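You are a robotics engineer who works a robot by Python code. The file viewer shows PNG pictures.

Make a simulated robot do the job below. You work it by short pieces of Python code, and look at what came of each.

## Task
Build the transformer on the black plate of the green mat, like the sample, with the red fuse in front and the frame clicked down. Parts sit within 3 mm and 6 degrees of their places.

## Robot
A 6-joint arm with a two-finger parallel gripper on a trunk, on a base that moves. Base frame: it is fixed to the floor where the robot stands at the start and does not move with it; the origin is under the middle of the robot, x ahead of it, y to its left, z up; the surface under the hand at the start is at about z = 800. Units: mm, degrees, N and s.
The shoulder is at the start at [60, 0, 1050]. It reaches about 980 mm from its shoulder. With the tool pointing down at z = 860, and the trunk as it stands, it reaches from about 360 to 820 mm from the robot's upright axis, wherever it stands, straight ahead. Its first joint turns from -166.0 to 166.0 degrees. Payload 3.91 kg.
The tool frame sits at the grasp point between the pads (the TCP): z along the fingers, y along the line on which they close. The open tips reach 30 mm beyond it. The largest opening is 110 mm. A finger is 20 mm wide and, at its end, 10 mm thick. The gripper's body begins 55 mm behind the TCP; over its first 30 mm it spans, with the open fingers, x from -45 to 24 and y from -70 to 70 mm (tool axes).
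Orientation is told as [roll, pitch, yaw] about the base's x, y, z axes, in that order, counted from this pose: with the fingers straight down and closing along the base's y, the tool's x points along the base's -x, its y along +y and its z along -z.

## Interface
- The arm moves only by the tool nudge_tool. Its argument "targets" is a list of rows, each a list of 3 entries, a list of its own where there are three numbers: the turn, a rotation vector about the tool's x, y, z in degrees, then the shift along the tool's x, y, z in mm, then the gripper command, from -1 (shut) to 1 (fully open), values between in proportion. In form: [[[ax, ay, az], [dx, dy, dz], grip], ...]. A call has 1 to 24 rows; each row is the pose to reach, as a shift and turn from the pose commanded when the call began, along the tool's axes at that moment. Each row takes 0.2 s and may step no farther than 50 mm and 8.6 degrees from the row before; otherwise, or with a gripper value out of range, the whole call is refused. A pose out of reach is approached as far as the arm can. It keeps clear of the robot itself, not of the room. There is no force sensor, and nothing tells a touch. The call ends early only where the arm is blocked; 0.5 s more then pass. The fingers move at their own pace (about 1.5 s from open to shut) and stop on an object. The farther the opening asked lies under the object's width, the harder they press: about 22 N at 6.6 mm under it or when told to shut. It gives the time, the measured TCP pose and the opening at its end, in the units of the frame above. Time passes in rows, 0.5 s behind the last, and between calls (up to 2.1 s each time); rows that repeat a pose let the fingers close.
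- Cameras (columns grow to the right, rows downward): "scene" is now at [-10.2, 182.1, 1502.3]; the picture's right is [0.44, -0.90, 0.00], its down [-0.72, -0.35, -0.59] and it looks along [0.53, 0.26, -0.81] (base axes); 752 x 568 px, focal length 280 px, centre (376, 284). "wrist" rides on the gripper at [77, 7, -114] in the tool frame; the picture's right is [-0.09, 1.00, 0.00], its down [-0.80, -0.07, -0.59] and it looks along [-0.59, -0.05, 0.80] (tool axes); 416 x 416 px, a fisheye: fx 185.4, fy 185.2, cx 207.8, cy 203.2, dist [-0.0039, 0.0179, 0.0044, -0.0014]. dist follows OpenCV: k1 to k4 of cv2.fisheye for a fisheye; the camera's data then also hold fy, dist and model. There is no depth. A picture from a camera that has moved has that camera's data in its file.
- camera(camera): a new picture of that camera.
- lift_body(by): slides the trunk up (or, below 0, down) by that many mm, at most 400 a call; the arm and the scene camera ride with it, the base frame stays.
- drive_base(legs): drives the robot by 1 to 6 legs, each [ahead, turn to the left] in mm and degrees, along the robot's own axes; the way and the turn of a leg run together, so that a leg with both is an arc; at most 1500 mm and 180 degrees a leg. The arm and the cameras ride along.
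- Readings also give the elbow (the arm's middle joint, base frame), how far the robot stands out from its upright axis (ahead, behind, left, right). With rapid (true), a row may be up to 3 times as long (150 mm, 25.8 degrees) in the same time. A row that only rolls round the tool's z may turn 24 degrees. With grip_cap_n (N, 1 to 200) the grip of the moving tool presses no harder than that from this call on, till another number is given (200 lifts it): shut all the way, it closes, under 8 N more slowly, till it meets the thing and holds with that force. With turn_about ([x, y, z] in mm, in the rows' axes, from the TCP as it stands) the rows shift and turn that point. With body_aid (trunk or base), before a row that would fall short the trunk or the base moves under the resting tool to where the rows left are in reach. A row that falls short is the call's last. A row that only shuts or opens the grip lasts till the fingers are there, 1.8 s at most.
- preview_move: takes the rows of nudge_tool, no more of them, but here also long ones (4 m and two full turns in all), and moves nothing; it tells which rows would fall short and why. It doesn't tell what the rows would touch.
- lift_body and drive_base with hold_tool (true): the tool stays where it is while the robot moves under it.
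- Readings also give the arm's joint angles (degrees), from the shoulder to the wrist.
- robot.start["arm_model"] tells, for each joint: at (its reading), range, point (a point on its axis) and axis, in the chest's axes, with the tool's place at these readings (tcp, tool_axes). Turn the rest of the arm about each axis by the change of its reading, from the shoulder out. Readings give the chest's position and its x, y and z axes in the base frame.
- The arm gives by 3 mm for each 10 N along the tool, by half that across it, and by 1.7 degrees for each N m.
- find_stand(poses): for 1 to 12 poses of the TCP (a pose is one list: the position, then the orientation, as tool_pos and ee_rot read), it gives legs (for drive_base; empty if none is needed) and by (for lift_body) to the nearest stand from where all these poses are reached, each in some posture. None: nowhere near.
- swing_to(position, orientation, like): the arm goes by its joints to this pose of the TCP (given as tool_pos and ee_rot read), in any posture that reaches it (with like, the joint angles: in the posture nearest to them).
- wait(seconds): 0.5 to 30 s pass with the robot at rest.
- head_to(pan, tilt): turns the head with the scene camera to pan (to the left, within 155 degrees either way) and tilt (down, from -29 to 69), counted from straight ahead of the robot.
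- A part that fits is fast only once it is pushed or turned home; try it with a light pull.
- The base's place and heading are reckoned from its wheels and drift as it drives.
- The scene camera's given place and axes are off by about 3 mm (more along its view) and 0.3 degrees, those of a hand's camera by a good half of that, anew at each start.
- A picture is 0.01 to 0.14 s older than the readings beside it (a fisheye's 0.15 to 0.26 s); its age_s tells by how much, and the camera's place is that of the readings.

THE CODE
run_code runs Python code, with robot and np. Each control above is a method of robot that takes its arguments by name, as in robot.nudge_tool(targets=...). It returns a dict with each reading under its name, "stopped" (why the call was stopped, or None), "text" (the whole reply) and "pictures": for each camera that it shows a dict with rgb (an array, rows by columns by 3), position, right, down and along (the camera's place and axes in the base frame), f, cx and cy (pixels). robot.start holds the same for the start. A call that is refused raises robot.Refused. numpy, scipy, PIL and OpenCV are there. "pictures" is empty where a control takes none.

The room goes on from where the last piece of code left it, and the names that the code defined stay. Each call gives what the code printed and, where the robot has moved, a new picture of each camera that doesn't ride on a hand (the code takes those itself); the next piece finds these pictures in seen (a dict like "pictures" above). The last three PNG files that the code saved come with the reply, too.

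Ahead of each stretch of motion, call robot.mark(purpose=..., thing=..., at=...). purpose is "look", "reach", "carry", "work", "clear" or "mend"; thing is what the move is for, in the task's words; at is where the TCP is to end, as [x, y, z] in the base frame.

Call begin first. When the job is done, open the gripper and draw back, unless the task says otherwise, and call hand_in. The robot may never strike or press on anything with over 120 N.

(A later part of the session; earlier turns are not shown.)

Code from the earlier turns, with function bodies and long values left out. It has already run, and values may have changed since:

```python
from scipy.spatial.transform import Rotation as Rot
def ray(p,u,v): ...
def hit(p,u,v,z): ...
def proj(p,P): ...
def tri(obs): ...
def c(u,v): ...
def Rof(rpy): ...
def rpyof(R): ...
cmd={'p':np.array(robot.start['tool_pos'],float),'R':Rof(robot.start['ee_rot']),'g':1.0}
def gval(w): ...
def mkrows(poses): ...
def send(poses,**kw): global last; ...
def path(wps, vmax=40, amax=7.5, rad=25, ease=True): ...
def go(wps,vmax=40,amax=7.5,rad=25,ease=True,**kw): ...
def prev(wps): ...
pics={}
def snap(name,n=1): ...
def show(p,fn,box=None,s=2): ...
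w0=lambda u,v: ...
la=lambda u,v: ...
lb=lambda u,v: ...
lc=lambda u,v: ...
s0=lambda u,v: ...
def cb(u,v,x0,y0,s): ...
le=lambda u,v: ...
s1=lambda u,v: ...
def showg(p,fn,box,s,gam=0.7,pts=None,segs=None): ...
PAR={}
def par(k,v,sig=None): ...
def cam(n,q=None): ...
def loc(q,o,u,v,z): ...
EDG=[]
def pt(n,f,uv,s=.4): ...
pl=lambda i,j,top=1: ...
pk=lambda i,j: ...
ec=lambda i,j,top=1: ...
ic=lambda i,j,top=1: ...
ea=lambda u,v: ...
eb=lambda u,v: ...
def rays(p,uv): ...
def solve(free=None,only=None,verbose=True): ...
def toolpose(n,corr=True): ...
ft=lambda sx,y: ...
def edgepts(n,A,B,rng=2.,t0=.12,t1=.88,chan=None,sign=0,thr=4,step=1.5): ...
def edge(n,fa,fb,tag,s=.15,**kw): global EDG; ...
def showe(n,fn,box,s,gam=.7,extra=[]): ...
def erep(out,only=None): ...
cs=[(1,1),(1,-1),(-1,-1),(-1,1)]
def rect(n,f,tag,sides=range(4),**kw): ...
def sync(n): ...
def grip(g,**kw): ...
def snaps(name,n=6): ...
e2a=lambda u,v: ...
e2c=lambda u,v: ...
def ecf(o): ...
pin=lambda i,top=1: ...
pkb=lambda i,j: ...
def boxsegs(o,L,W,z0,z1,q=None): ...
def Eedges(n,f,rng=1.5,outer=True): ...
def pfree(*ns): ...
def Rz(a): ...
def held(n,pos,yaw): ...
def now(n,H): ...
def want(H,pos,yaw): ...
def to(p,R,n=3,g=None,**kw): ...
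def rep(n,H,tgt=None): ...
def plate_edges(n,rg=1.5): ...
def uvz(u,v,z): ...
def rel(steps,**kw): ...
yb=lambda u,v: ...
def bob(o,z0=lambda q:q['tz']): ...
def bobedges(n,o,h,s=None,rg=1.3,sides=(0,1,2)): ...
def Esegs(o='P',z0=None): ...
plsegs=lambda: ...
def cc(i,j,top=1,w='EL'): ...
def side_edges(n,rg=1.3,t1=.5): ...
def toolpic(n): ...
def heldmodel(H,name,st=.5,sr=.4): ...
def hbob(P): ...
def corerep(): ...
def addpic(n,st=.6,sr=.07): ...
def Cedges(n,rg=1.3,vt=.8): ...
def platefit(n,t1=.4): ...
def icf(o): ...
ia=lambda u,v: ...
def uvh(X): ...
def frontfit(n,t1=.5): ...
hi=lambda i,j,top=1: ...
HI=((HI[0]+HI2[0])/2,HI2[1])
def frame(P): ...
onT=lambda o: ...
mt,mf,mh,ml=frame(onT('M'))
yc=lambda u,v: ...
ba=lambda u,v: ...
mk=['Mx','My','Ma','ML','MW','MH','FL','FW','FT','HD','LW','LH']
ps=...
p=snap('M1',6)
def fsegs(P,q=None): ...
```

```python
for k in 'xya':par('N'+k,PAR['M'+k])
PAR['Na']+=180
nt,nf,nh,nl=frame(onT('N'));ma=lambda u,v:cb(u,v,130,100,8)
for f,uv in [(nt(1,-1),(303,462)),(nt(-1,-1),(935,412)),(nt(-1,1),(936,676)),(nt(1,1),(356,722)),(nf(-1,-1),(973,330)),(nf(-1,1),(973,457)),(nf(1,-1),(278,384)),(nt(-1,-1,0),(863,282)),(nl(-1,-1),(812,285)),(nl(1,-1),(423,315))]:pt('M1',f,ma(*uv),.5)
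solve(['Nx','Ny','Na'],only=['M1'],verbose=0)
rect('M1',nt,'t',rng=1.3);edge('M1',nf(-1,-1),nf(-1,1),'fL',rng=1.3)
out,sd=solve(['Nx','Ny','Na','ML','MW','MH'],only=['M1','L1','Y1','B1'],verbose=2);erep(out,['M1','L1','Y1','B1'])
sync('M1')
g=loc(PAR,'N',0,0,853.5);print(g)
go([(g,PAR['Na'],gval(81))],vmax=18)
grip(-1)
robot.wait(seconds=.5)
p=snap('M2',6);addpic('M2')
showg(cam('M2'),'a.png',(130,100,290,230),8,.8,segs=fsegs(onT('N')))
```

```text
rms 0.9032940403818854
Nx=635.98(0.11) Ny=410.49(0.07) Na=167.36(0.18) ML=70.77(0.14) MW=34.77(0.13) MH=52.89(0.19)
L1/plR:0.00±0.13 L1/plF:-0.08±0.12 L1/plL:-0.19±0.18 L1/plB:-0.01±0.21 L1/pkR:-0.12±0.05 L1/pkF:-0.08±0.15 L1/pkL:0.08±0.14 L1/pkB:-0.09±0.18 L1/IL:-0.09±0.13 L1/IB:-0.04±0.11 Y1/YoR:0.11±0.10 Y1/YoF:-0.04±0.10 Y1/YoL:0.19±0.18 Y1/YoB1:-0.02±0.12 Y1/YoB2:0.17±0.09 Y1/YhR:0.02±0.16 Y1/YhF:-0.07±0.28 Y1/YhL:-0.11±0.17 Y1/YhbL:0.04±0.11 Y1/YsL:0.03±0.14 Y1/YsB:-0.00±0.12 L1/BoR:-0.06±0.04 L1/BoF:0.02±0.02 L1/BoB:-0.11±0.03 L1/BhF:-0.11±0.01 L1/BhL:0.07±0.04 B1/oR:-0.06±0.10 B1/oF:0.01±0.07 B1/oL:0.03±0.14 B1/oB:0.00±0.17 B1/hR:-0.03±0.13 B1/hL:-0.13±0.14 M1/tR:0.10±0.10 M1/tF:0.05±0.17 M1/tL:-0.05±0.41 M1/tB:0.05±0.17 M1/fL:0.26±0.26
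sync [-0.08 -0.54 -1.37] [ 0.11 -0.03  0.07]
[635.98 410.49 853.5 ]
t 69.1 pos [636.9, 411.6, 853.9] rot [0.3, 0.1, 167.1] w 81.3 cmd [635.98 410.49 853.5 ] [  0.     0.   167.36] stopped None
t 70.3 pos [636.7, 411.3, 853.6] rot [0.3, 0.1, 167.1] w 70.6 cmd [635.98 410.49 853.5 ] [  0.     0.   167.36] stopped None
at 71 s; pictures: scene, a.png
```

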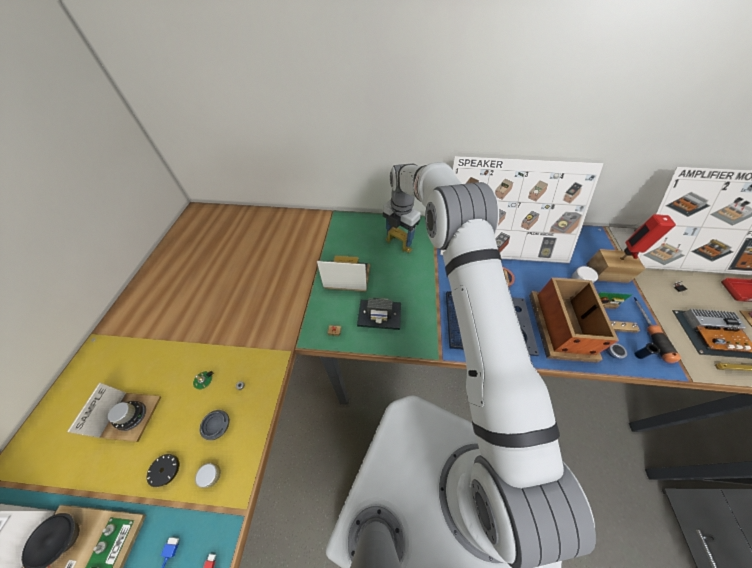

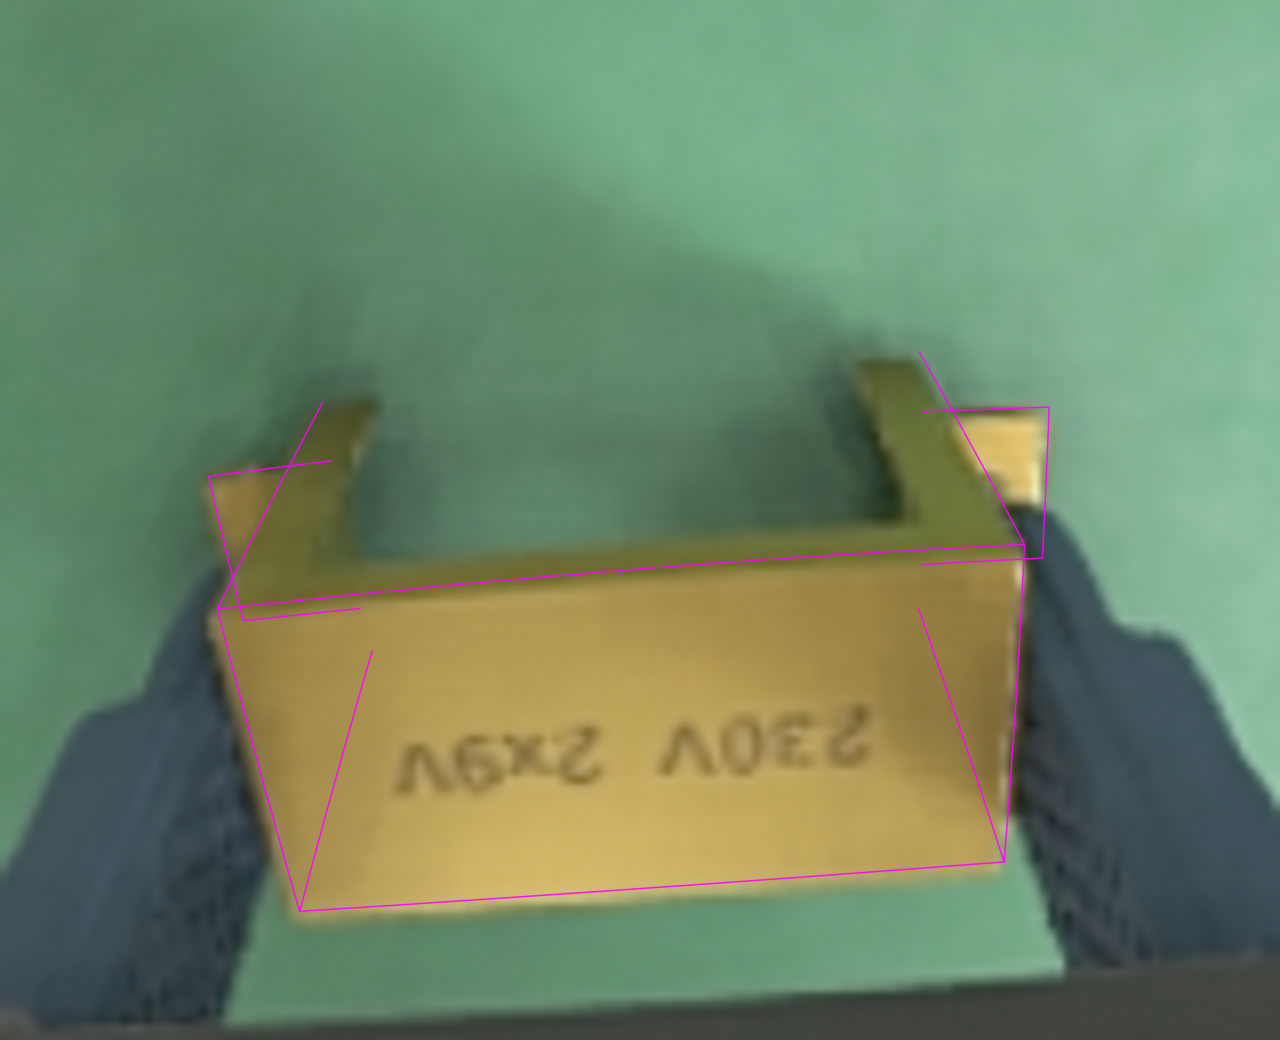

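```python
for k in 'xya':par('O'+k,PAR['N'+k])
ot,of,oh,ol=frame(onT('O'))
def frameedges(n,t,f,l,rg,ch=None):
    rect(n,t,'t',[1,3],rng=rg);rect(n,t,'t',[0,2],rng=rg,chan=(1,0,-1))
    for i in(1,-1):
        edge(n,l(i,-1),l(i,-1,1),'lip%d'%i,rng=rg,t0=.1,t1=.9,chan=(1,0,-1))
        edge(n,t(i,-1,0),l(i,-1),'lb%d'%i,rng=rg,t0=.25,t1=.75,chan=(1,0,-1))
        edge(n,t(i,-1,0),t(i,-1),'v%d'%i,rng=rg,t0=.05,t1=.3,chan=(1,0,-1))
        edge(n,f(i,-1),f(i,1),'fo%d'%i,rng=rg,t0=.1,t1=.55,chan=(1,0,-1))
        edge(n,f(i,-1),f(i,-1,1,'ML'),'ff%d'%i,rng=rg,t0=.12,t1=.5,chan=(1,0,-1))
    edge(n,l(1,-1,1),l(-1,-1,1),'liptop',rng=rg,chan=(1,0,-1))
for rg in (2.5,1.3):
    frameedges('M2',ot,of,ol,rg);solve(['Ox','Oy','Oa']+pfree('M2'),only=['M2'],verbose=0)
frameedges('M1',nt,nf,nl,1.3)
out,sd=solve(['Ox','Oy','Oa','Nx','Ny','Na']+mk+pfree('M2','M1'),only=['M1','M2','L1','Y1','B1'],verbose=2);erep(out,['M1','M2','L1','Y1','B1'])
HM=held('M2',(PAR['Ox'],PAR['Oy'],PAR['tz']),PAR['Oa']);print(HM[0],Rot.from_matrix(HM[1]).as_euler('xyz',degrees=True))
showe('M2','a.png',(140,125,280,225),10,.8)
show(snaps('S4',4),'b.png',(340,280,420,345),14)
```

```text
rms 0.8202014377818613
Ox=635.61(0.64) Oy=410.88(0.63) Oa=166.98(0.11) Nx=635.59(0.67) Ny=410.43(0.65) Na=167.07(0.11) Mx=638.57(0.16) My=410.29(0.10) Ma=-12.86(0.17) ML=71.11(0.16) MW=34.76(0.13) MH=53.27(0.19) FL=101.88(0.25) FW=21.01(0.25) FT=1.49(0.31) HD=87.56(0.62) LW=7.78(0.07) LH=7.18(0.18) M2.tx=-0.00(0.60) M2.ty=0.00(0.60) M2.tz=-0.50(0.31) M2.rx=-0.10(0.07) M2.ry=-0.01(0.06) M2.rz=-0.00(0.07) M1.tx=-0.00(0.60) M1.ty=0.00(0.60) M1.tz=0.67(0.39) M1.rx=-0.06(0.06) M1.ry=0.06(0.07) M1.rz=-0.00(0.07)
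L1/plR:0.00±0.13 L1/plF:-0.08±0.12 L1/plL:-0.19±0.18 L1/plB:-0.01±0.21 L1/pkR:-0.12±0.05 L1/pkF:-0.08±0.15 L1/pkL:0.08±0.14 L1/pkB:-0.09±0.18 L1/IL:-0.09±0.13 L1/IB:-0.04±0.11 Y1/YoR:0.11±0.10 Y1/YoF:-0.04±0.10 Y1/YoL:0.19±0.18 Y1/YoB1:-0.02±0.12 Y1/YoB2:0.17±0.09 Y1/YhR:0.02±0.16 Y1/YhF:-0.07±0.28 Y1/YhL:-0.11±0.17 Y1/YhbL:0.04±0.11 Y1/YsL:0.03±0.14 Y1/YsB:-0.00±0.12 L1/BoR:-0.06±0.04 L1/BoF:0.02±0.02 L1/BoB:-0.11±0.03 L1/BhF:-0.11±0.01 L1/BhL:0.07±0.04 B1/oR:-0.06±0.10 B1/oF:0.01±0.07 B1/oL:0.03±0.14 B1/oB:0.00±0.17 B1/hR:-0.03±0.13 B1/hL:-0.13±0.14 M1/fL:-0.07±0.28 M2/tF:0.04±0.17 M2/tB:-0.04±0.16 M2/tR:0.08±0.04 M2/tL:-0.21±0.13 M2/lip1:0.13±0.34 M2/lb1:-0.02±0.11 M2/v1:0.04±0.10 M2/fo1:-0.04±0.16 M2/ff1:-0.02±0.02 M2/lip-1:0.06±0.16 M2/lb-1:0.06±0.10 M2/v-1:0.16±0.15 M2/fo-1:0.09±0.06 M2/ff-1:-0.06±0.06 M2/liptop:-0.05±0.10 M1/tF:-0.06±0.15 M1/tB:0.05±0.14 M1/tR:0.11±0.16 M1/tL:-0.10±0.31 M1/lip1:-0.08±0.13 M1/lb1:-0.07±0.20 M1/v1:0.09±0.11 M1/fo1:0.06±0.02 M1/ff1:-0.14±0.01 M1/lip-1:0.19±0.15 M1/lb-1:0.02±0.09 M1/v-1:0.16±0.16 M1/fo-1:0.04±0.11 M1/ff-1:0.00±0.04 M1/liptop:0.20±0.10
[-0.33 -0.21 56.39] [ 179.73   -0.06 -179.8 ]
at 71 s; pictures: a.png, b.png
```

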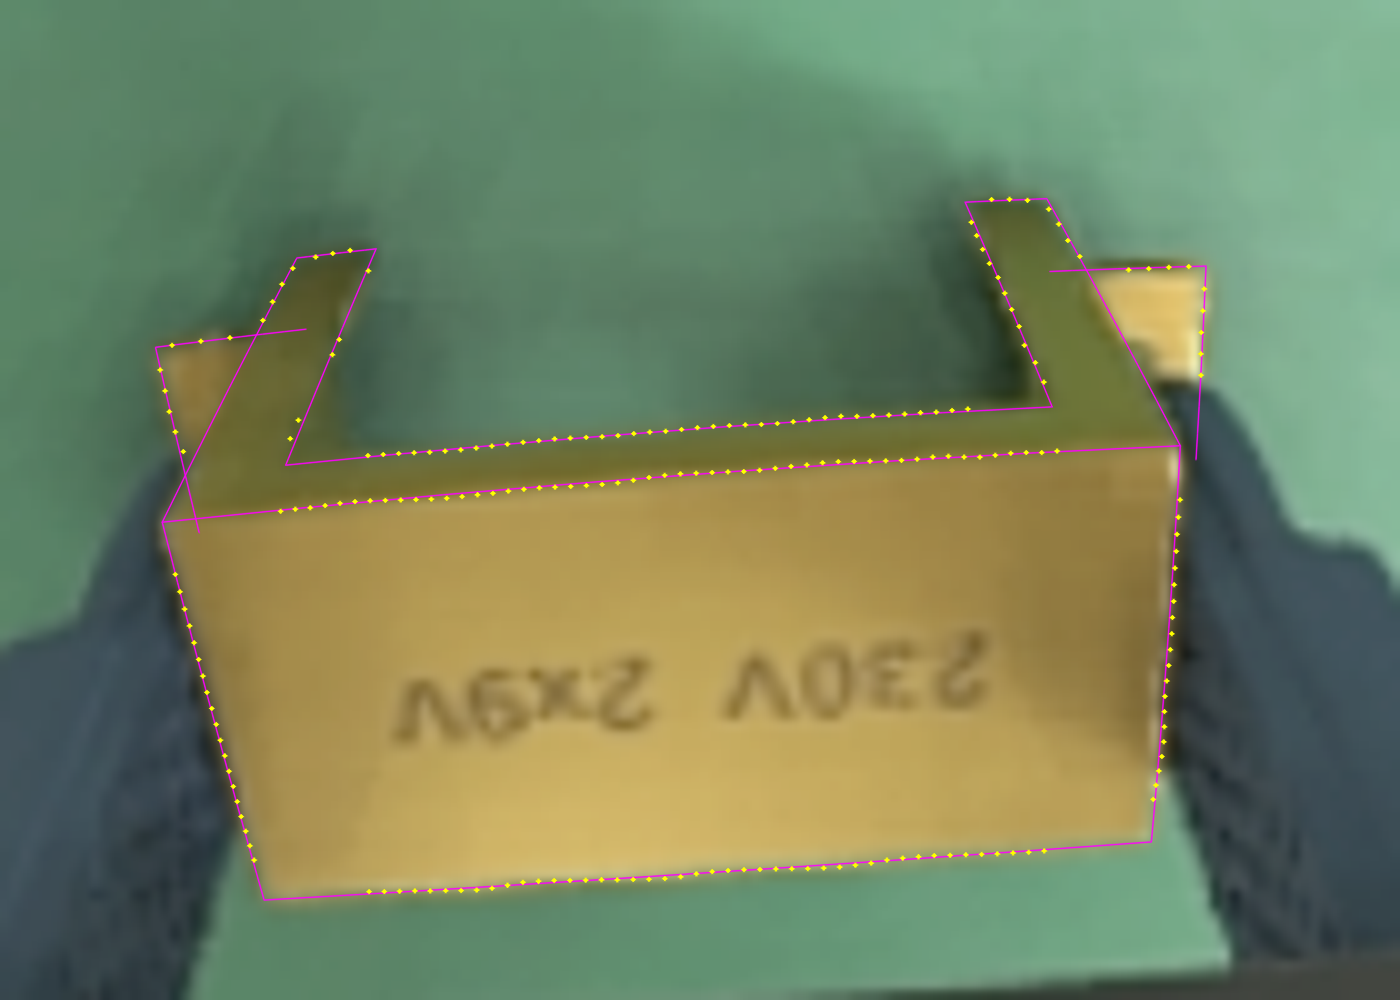

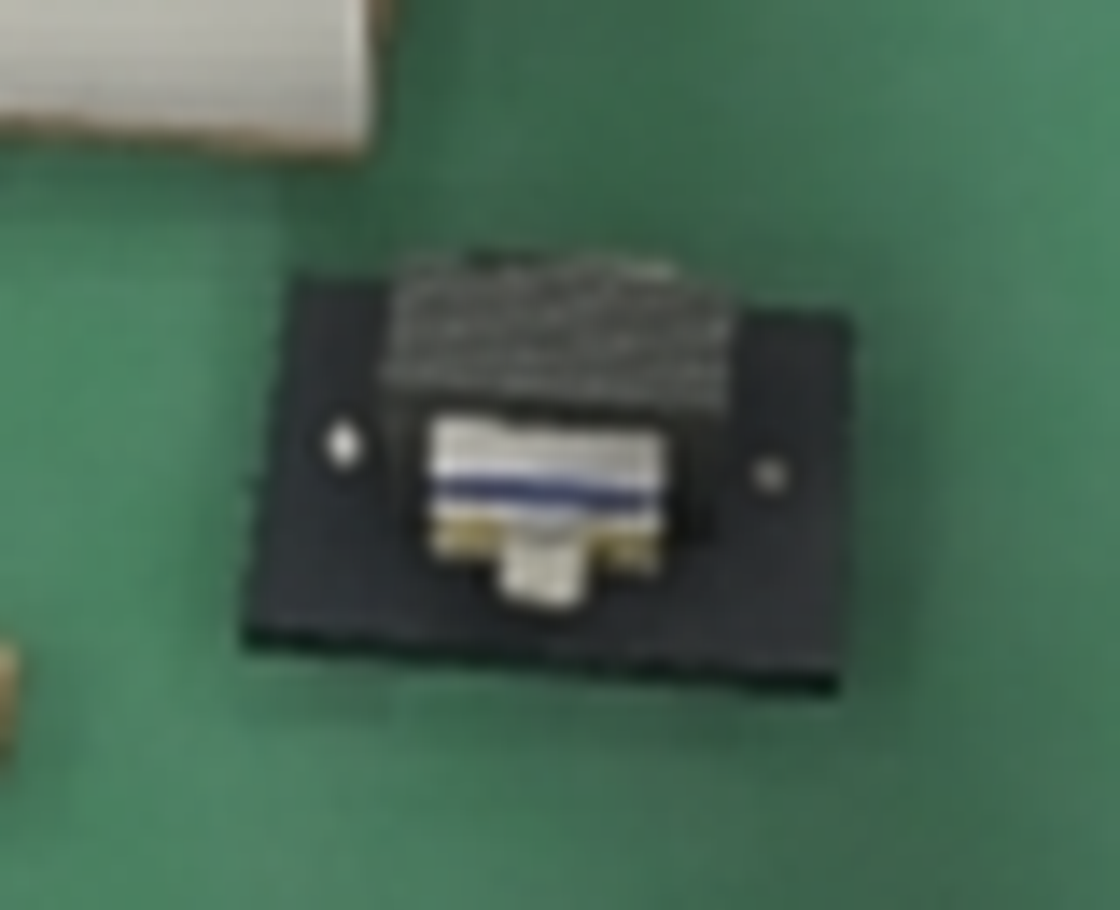

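```python
sync('M2')
tp,tR=want(HM,loc(PAR,'P',0,.1,PAR['Pz']+56),PAR['Pa']);e=rpyof(tR);print(tp,e)
robot.mark(purpose='carry',thing='frame',at=[tp[0],tp[1],866])
ps=path([((635.6,411,905),160,None),((490,342,965),88,None),((tp[0],tp[1],955),e+[0,0,5],None),(tp,e,None)],42,8.3,32)
print(len(ps),[ (int(q[0][2]),round(np.linalg.norm(q[0][:2]-[414,421])),round(np.linalg.norm(q[0][:2]-tp[:2]))) for q in ps])
send(ps)
robot.wait(seconds=.5)
p=snap('M3',6);addpic('M3');rep('M3',HM)
def Isegs():
    P_=[loc(PAR,'P',i*33,j*15,PAR['Pz']+51) for i,j in cs];return [(P_[i],P_[(i+1)%4]) for i in range(4)]
showg(cam('M3'),'a.png',(140,90,280,225),9,.7,segs=Isegs()+plsegs());showg(p,'b.png',(140,90,280,225),9,.7)
```

```text
sync [0.02 0.35 0.94] [ 0.27 -0.06 -0.18]
[354.44 348.12 921.91] [ 0.27 -0.06 20.97]
20 [(876, 222, 288), (903, 213, 279), (914, 199, 263), (921, 184, 246), (927, 170, 229), (934, 156, 212), (941, 144, 195), (947, 132, 178), (954, 122, 162), (959, 112, 145), (962, 103, 129), (963, 93, 112), (961, 85, 94), (960, 78, 77), (959, 76, 59), (958, 77, 42), (956, 82, 25), (951, 89, 9), (935, 94, 0), (921, 94, 0)]
t 75.2 pos [355.2, 349.5, 922.5] rot [0.5, -0.2, 21.1] w 70.6 cmd [354.44 348.12 921.91] [ 0.27 -0.06 20.97] stopped None
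part at u,v,h [-0.22  1.59 54.94] tilt/yaw [ 0.32 -0.17  0.3 ]
at 76 s; pictures: scene, a.png, b.png
```

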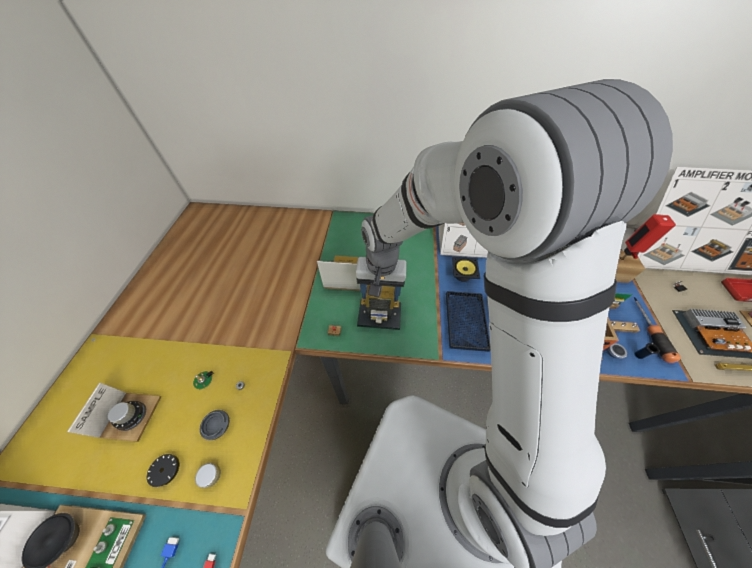

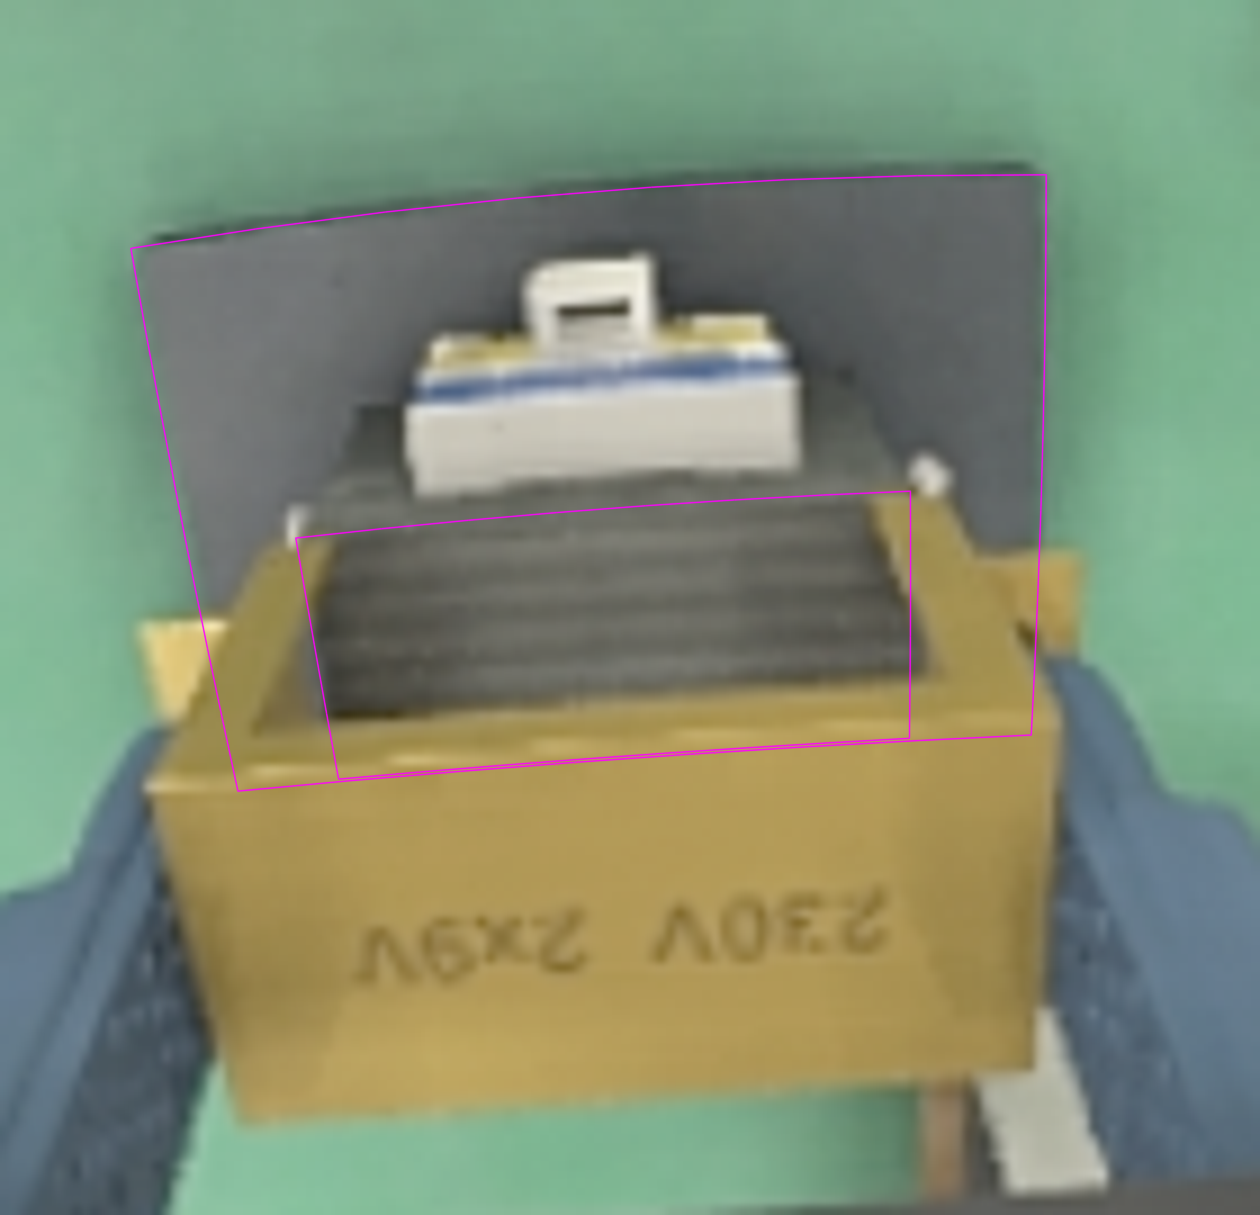

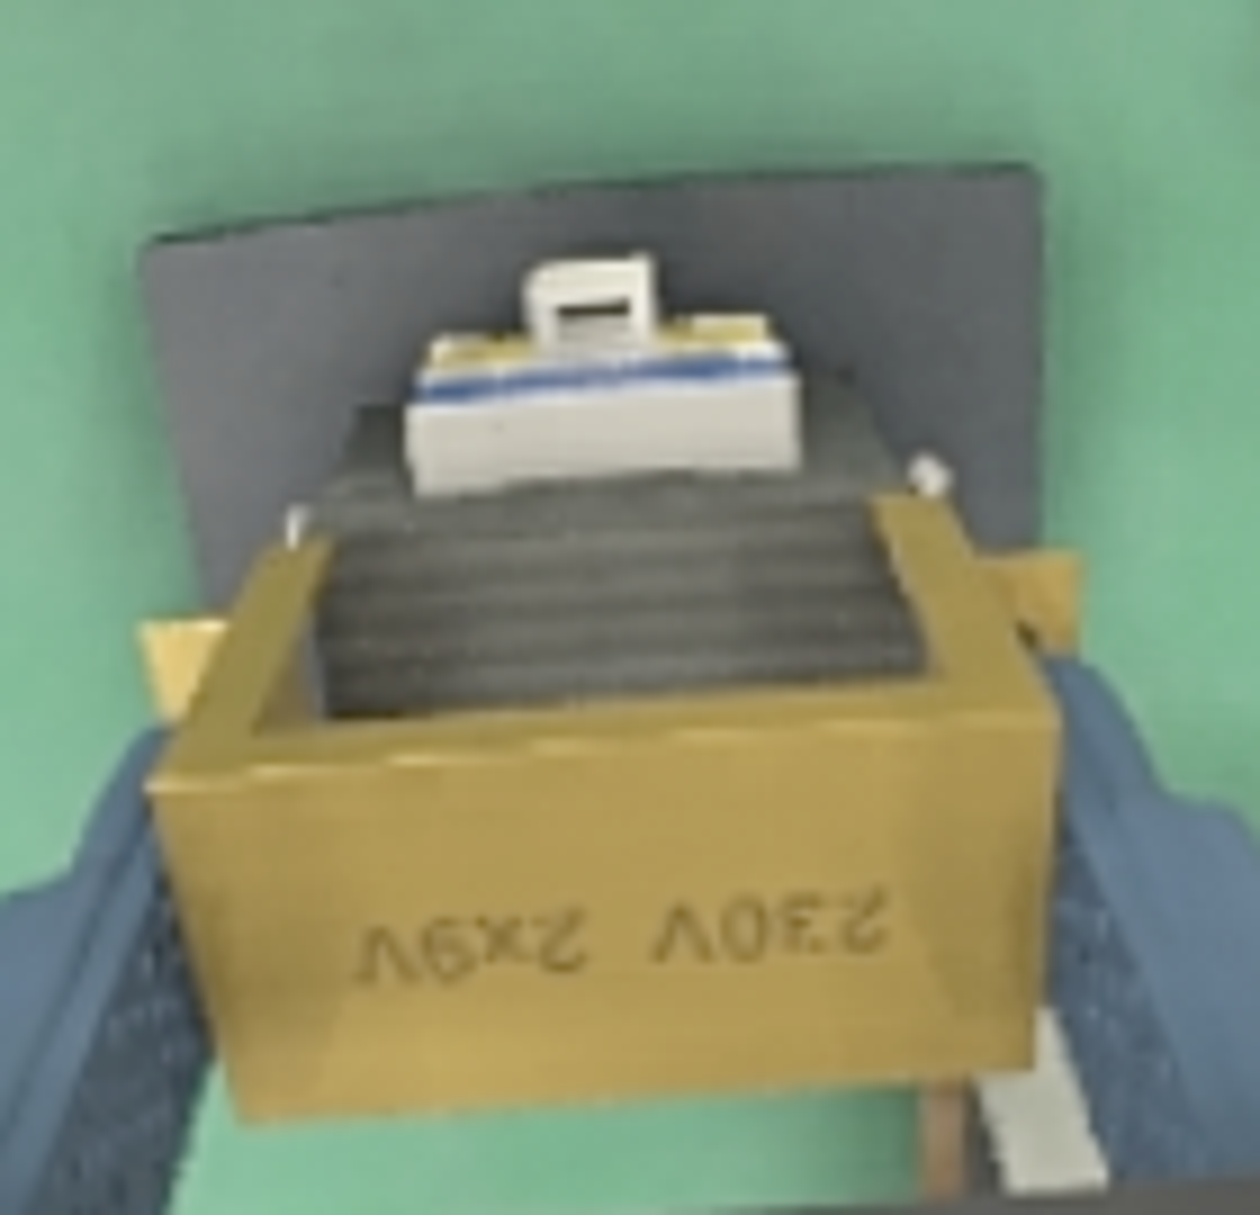

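```python
frontfit('M3',t1=.55);rep('M3',HM)
c0=loc(PAR,'P',0,.05,0);par('Qx',c0[0],.3);par('Qy',c0[1],.3);par('Qa',PAR['Pa'],.25)
qc=lambda i,j,top=1:(lambda q:loc(q,'Q',i*q['EL']/2,j*q['ET']/2,q['Pz']+40.2+top*10.8))
n='M3'
edge(n,qc(1,-1),qc(1,1),'QR',rng=1.2,t0=.48,t1=.7,chan=(1,1,1),step=1);edge(n,qc(1,-1,0),qc(-1,-1,0),'Qb1',t0=.2,t1=.3,rng=1.3,step=1);edge(n,qc(1,-1,0),qc(-1,-1,0),'Qb2',t0=.7,t1=.8,rng=1.3,step=1)
out,sd=solve(pfree('M3')+['Qx','Qy','Qa'],only=['M3'],verbose=2);erep(out,['M3']);print('I core',uvh([PAR['Qx'],PAR['Qy'],0])[:2],PAR['Qa']-PAR['Pa'])
pose,P_,fk=heldmodel(HM,'hm',.4,.3);ht,hf,hh,hl=frame(P_);n=toolpic('M3')
frameedges(n,ht,hf,hl,1.3);EDG[:]=[e for e in EDG if not(e[0]==n and e[4]=='tF')]
out,sd=solve(fk,only=[n]);erep(out,[n]);HM2=pose(PAR);rep('M3',HM);rep('M3',HM2)
showe('M3','a.png',(140,90,280,225),9);showe(n,'b.png',(140,125,280,225),10)
```

```text
rms 0.28332695664801383
M3.tx=-0.42(0.28) M3.ty=-0.25(0.28) M3.tz=0.56(0.33) M3.rx=-0.01(0.06) M3.ry=0.01(0.06) M3.rz=-0.03(0.07)
M3/plR:-0.05±0.19 M3/plL:0.04±0.12 M3/plbF:0.02±0.13
part at u,v,h [-0.09  1.05 55.48] tilt/yaw [ 0.32 -0.15  0.27]
rms 0.31110672635951037
M3.tx=-0.37(0.28) M3.ty=-0.23(0.27) M3.tz=0.60(0.32) M3.rx=-0.01(0.06) M3.ry=0.02(0.06) M3.rz=-0.03(0.07) Qx=354.56(0.16) Qy=348.21(0.15) Qa=20.78(0.19)
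M3/plR:-0.04±0.19 M3/plL:0.03±0.12 M3/plbF:0.05±0.13 M3/QR:0.00±0.16 M3/Qb1:0.01±0.04 M3/Qb2:-0.03±0.09
I core [ 0.01 -0.14] 0.0010783694943938826
rms 0.44390545932540354
hmtx=0.13(0.07) hmty=-0.08(0.05) hmtz=0.18(0.12) hmrx=0.13(0.09) hmry=0.23(0.11) hmrz=0.01(0.08)
TM3/tB:-0.16±0.08 TM3/tR:-0.04±0.09 TM3/tL:-0.09±0.10 TM3/lip1:-0.14±0.28 TM3/lb1:-0.07±0.22 TM3/v1:-0.00±0.13 TM3/fo1:-0.10±0.10 TM3/ff1:-0.10±0.05 TM3/lip-1:0.15±0.16 TM3/lb-1:-0.04±0.18 TM3/v-1:-0.00±0.09 TM3/fo-1:0.14±0.04 TM3/ff-1:0.11±0.05 TM3/liptop:-0.07±0.07
part at u,v,h [-0.09  1.09 55.51] tilt/yaw [ 0.32 -0.15  0.27]
part at u,v,h [-0.01  0.96 55.33] tilt/yaw [0.18 0.08 0.26]
at 76 s; pictures: a.png, b.png
```

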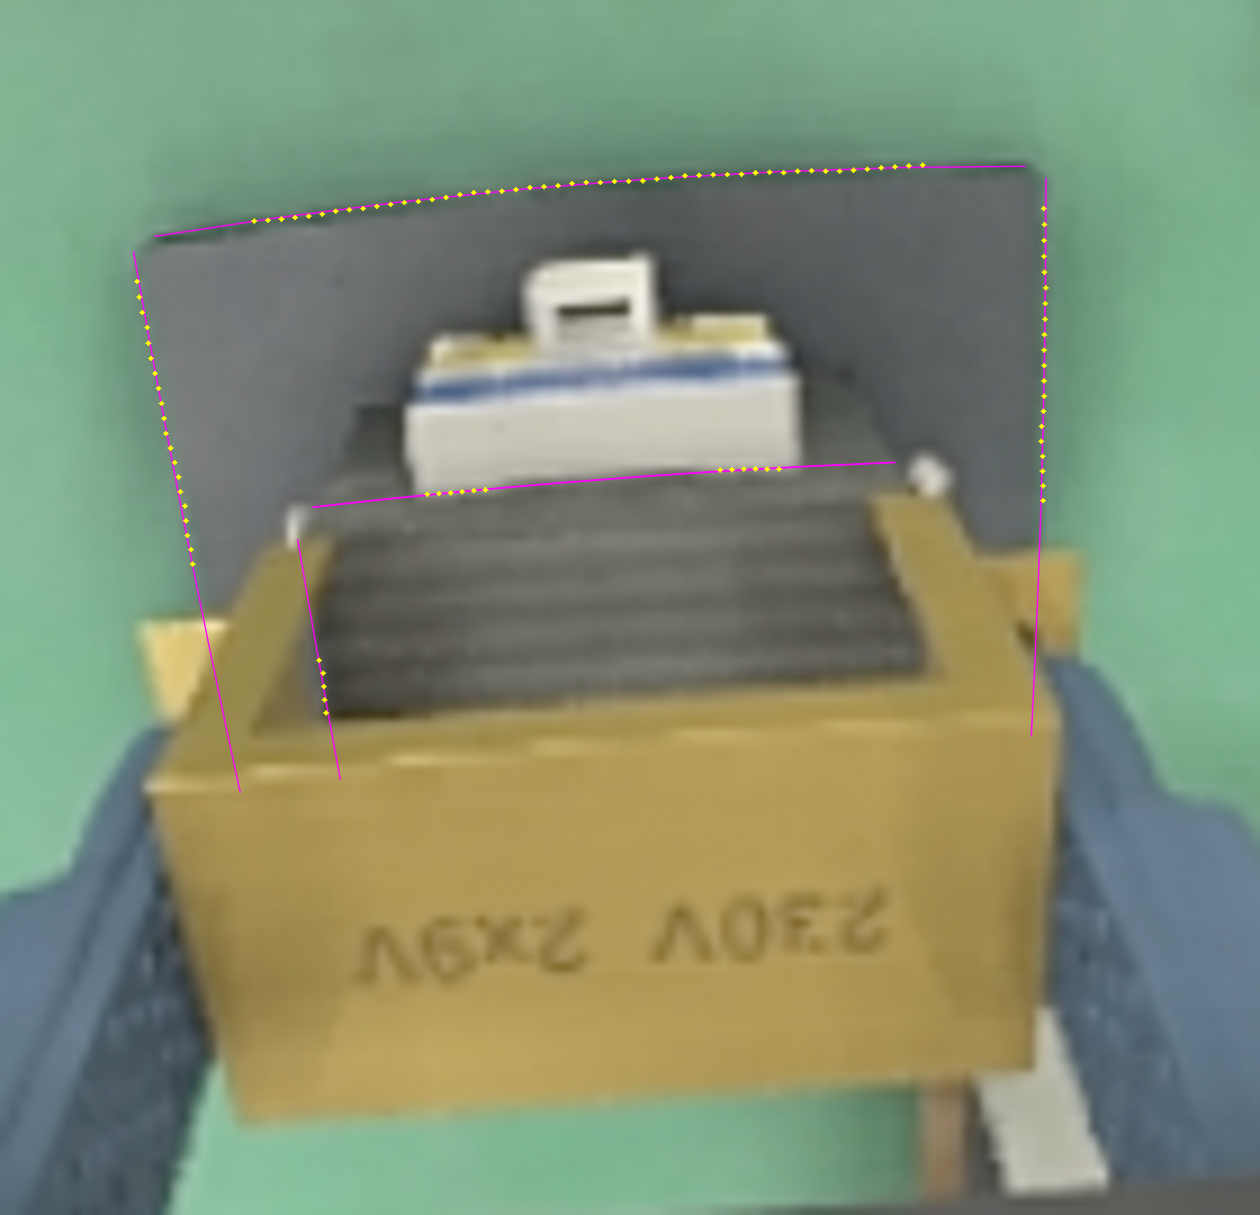

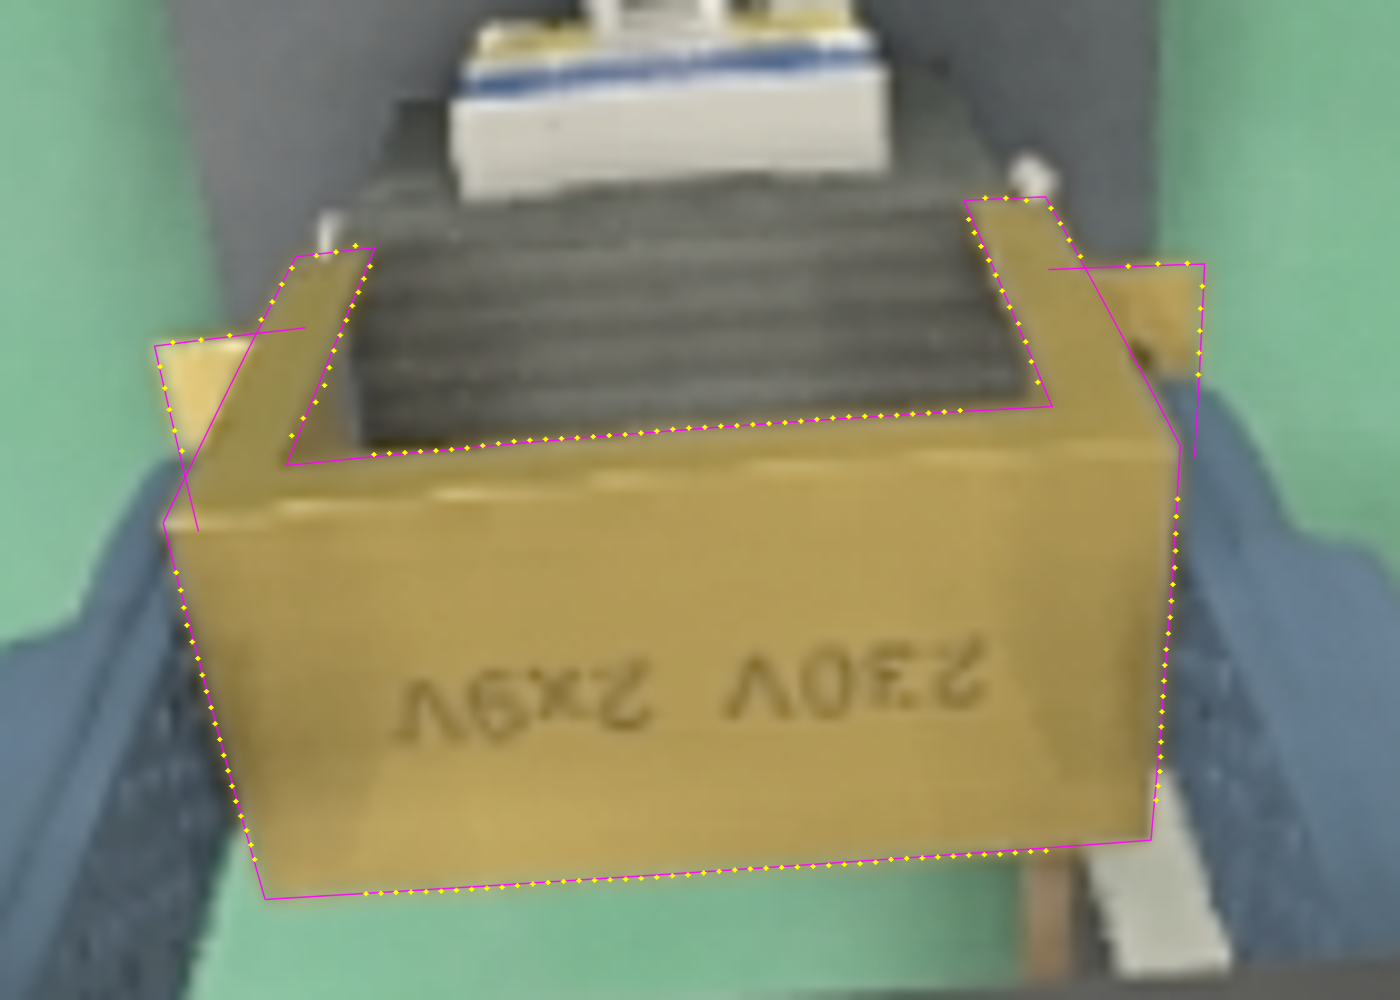

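```python
HM=HM2;sync('M3')
tp,tR=want(HM,loc(PAR,'P',0,0.0,PAR['Pz']+52.5),PAR['Pa']+.03)
send([(tp+[0,0,1.5],tR,-1),(tp,tR,-1)])
robot.wait(seconds=.5)
p=snap('M4',6);addpic('M4');frontfit('M4',t1=.55);rep('M4',HM)
showg(p,'b.png',(140,90,280,225),9,.7)
```

```text
sync [ 0.87  0.09 -0.49] [ 0.32 -0.15  0.27]
t 76.4 pos [353.7, 347.3, 918.0] rot [0.5, -0.3, 21.2] w 70.6 cmd [354.28 348.   918.59] [ 0.4  -0.29 21.01] stopped None
rms 0.21884548037709012
M4.tx=-0.12(0.28) M4.ty=-0.41(0.28) M4.tz=-0.29(0.31) M4.rx=-0.02(0.07) M4.ry=0.01(0.06) M4.rz=-0.01(0.07)
M4/plR:0.01±0.11 M4/plL:-0.02±0.13 M4/plbF:0.01±0.12
part at u,v,h [ 0.13 -0.84 52.46] tilt/yaw [0.13 0.07 0.21]
at 77 s; pictures: scene, b.png
```

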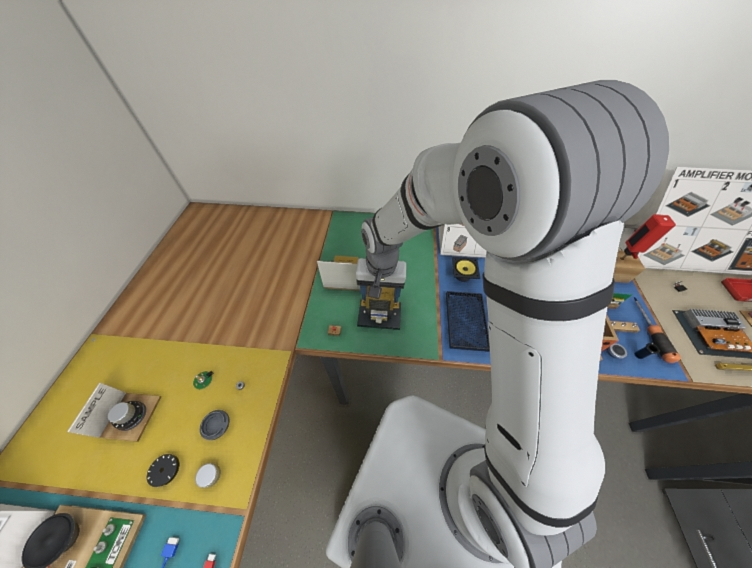

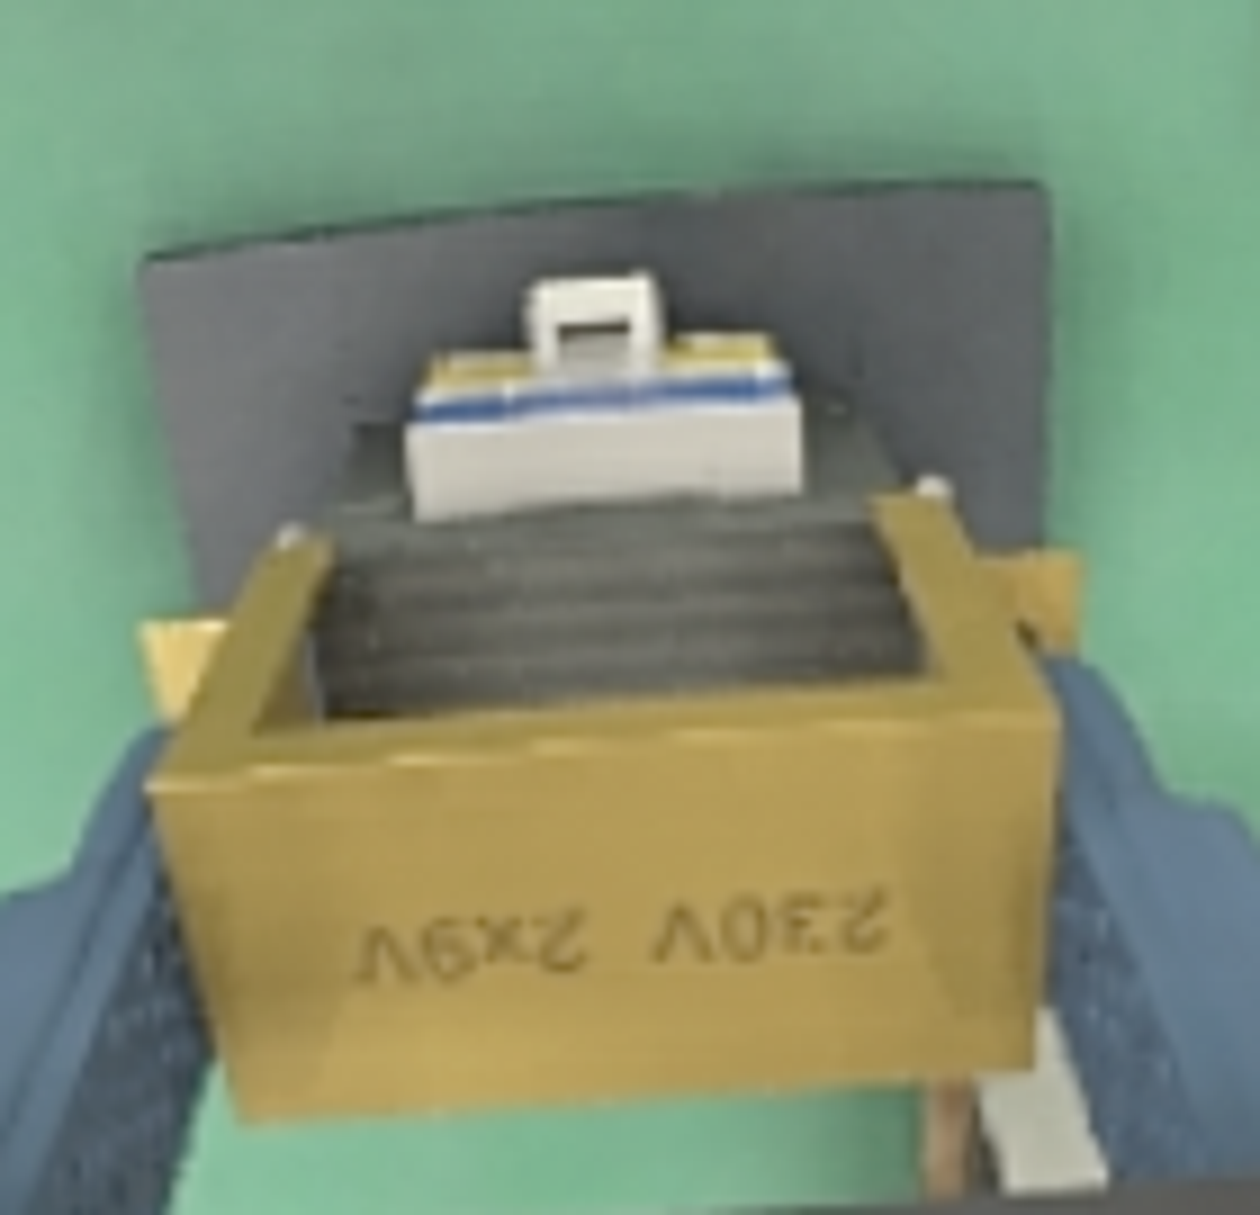

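```python
sync('M4')
cmdR=Rz(-.12)@cmd['R'];p0=cmd['p'].copy()
send([(p0+uvz(-.1,.75,-.6),cmdR,-1)])
robot.wait(seconds=.5)
p=snap('M5',6);addpic('M5');frontfit('M5',t1=.55);rep('M5',HM)
```

```text
sync [-0.63 -0.52 -0.04] [0.13 0.07 0.18]
t 77.3 pos [353.7, 347.3, 917.7] rot [0.5, -0.3, 20.6] w 70.6 cmd [354.31 347.84 917.94] [ 0.53 -0.22 21.08] stopped None
rms 0.20946599647040567
M5.tx=-0.12(0.28) M5.ty=-0.14(0.28) M5.tz=-0.29(0.31) M5.rx=-0.01(0.06) M5.ry=0.01(0.06) M5.rz=-0.01(0.07)
M5/plR:0.02±0.10 M5/plL:-0.02±0.14 M5/plbF:0.01±0.12
part at u,v,h [ 0.14 -0.76 51.95] tilt/yaw [ 0.13  0.07 -0.27]
at 78 s; pictures: scene
```

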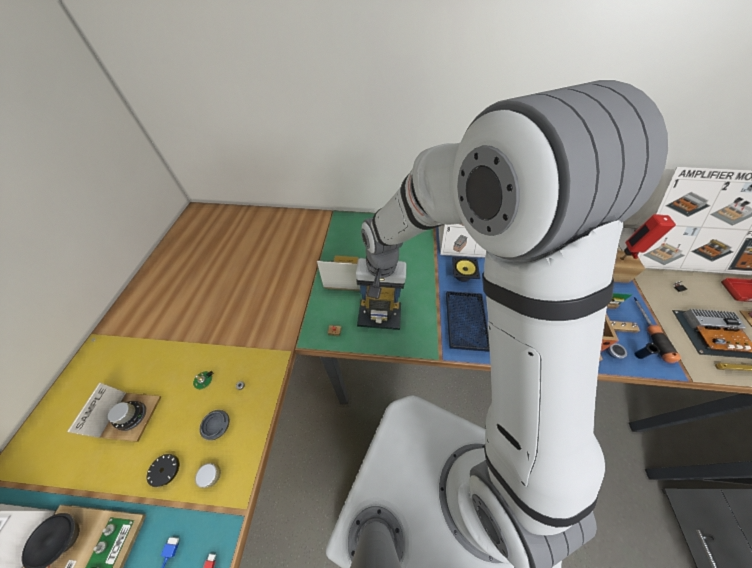

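```python
sync('M5')
p0=cmd['p'].copy()
send([(p0+uvz(-.1,.7,0),Rz(.1)@cmd['R'],-1)])
robot.wait(seconds=.5)
p=snap('M6',6);addpic('M6');frontfit('M6',t1=.55);rep('M6',HM)
```

```text
sync [-0.58 -0.34  0.1 ] [-0.    0.   -0.37]
t 78.3 pos [355.2, 348.3, 917.3] rot [0.5, -0.2, 20.6] w 70.6 cmd [354.35 347.84 918.04] [ 0.53 -0.22 20.81] stopped None
rms 0.2097919553093972
M6.tx=0.01(0.28) M6.ty=-0.16(0.28) M6.tz=-0.46(0.32) M6.rx=-0.01(0.06) M6.ry=0.01(0.06) M6.rz=-0.00(0.07)
M6/plR:0.03±0.08 M6/plL:-0.03±0.16 M6/plbF:0.00±0.09
part at u,v,h [ 0.11  0.31 51.41] tilt/yaw [ 0.17  0.05 -0.35]
at 79 s; pictures: scene
```

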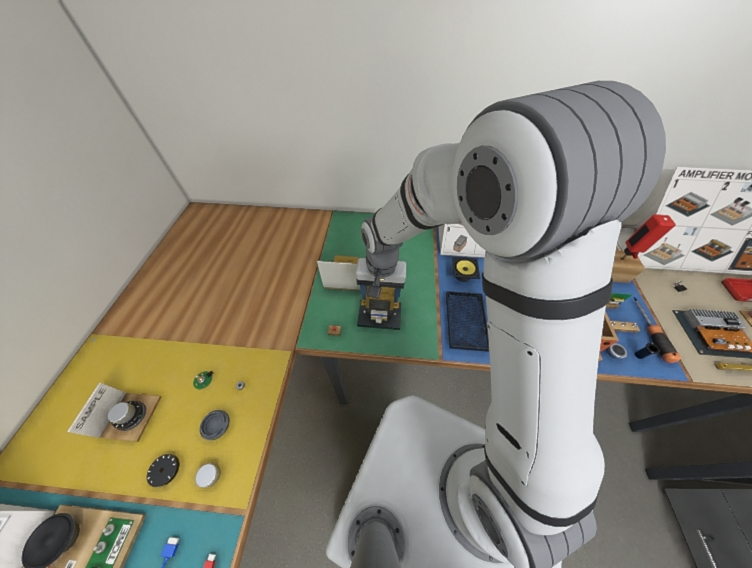

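```python
sync('M6')
p0=cmd['p'].copy();Rn=Rz(.2)@cmd['R']
send([(p0+uvz(-.1,-.35,z),Rn,-1) for z in(-.8,-2.2,-4,-6)])
robot.wait(seconds=.5)
p=snap('M7',6);addpic('M7');frontfit('M7',t1=.5);rep('M7',HM)
showg(p,'b.png',(140,90,280,225),9,.7)
```

```text
sync [ 0.36  0.03 -0.54] [ 0.04 -0.02 -0.18]
t 79.9 pos [354.3, 348.0, 911.9] rot [0.5, -0.3, 21.2] w 70.6 cmd [354.35 347.84 911.5 ] [ 0.57 -0.24 20.83] stopped None
rms 0.20490015869482192
M7.tx=0.06(0.27) M7.ty=-0.28(0.27) M7.tz=-0.15(0.30) M7.rx=-0.01(0.06) M7.ry=0.00(0.06) M7.rz=-0.01(0.07)
M7/plR:0.01±0.09 M7/plL:-0.02±0.14 M7/plbF:0.00±0.12
part at u,v,h [-0.2  -0.   45.49] tilt/yaw [0.14 0.07 0.18]
at 80 s; pictures: scene, b.png
```

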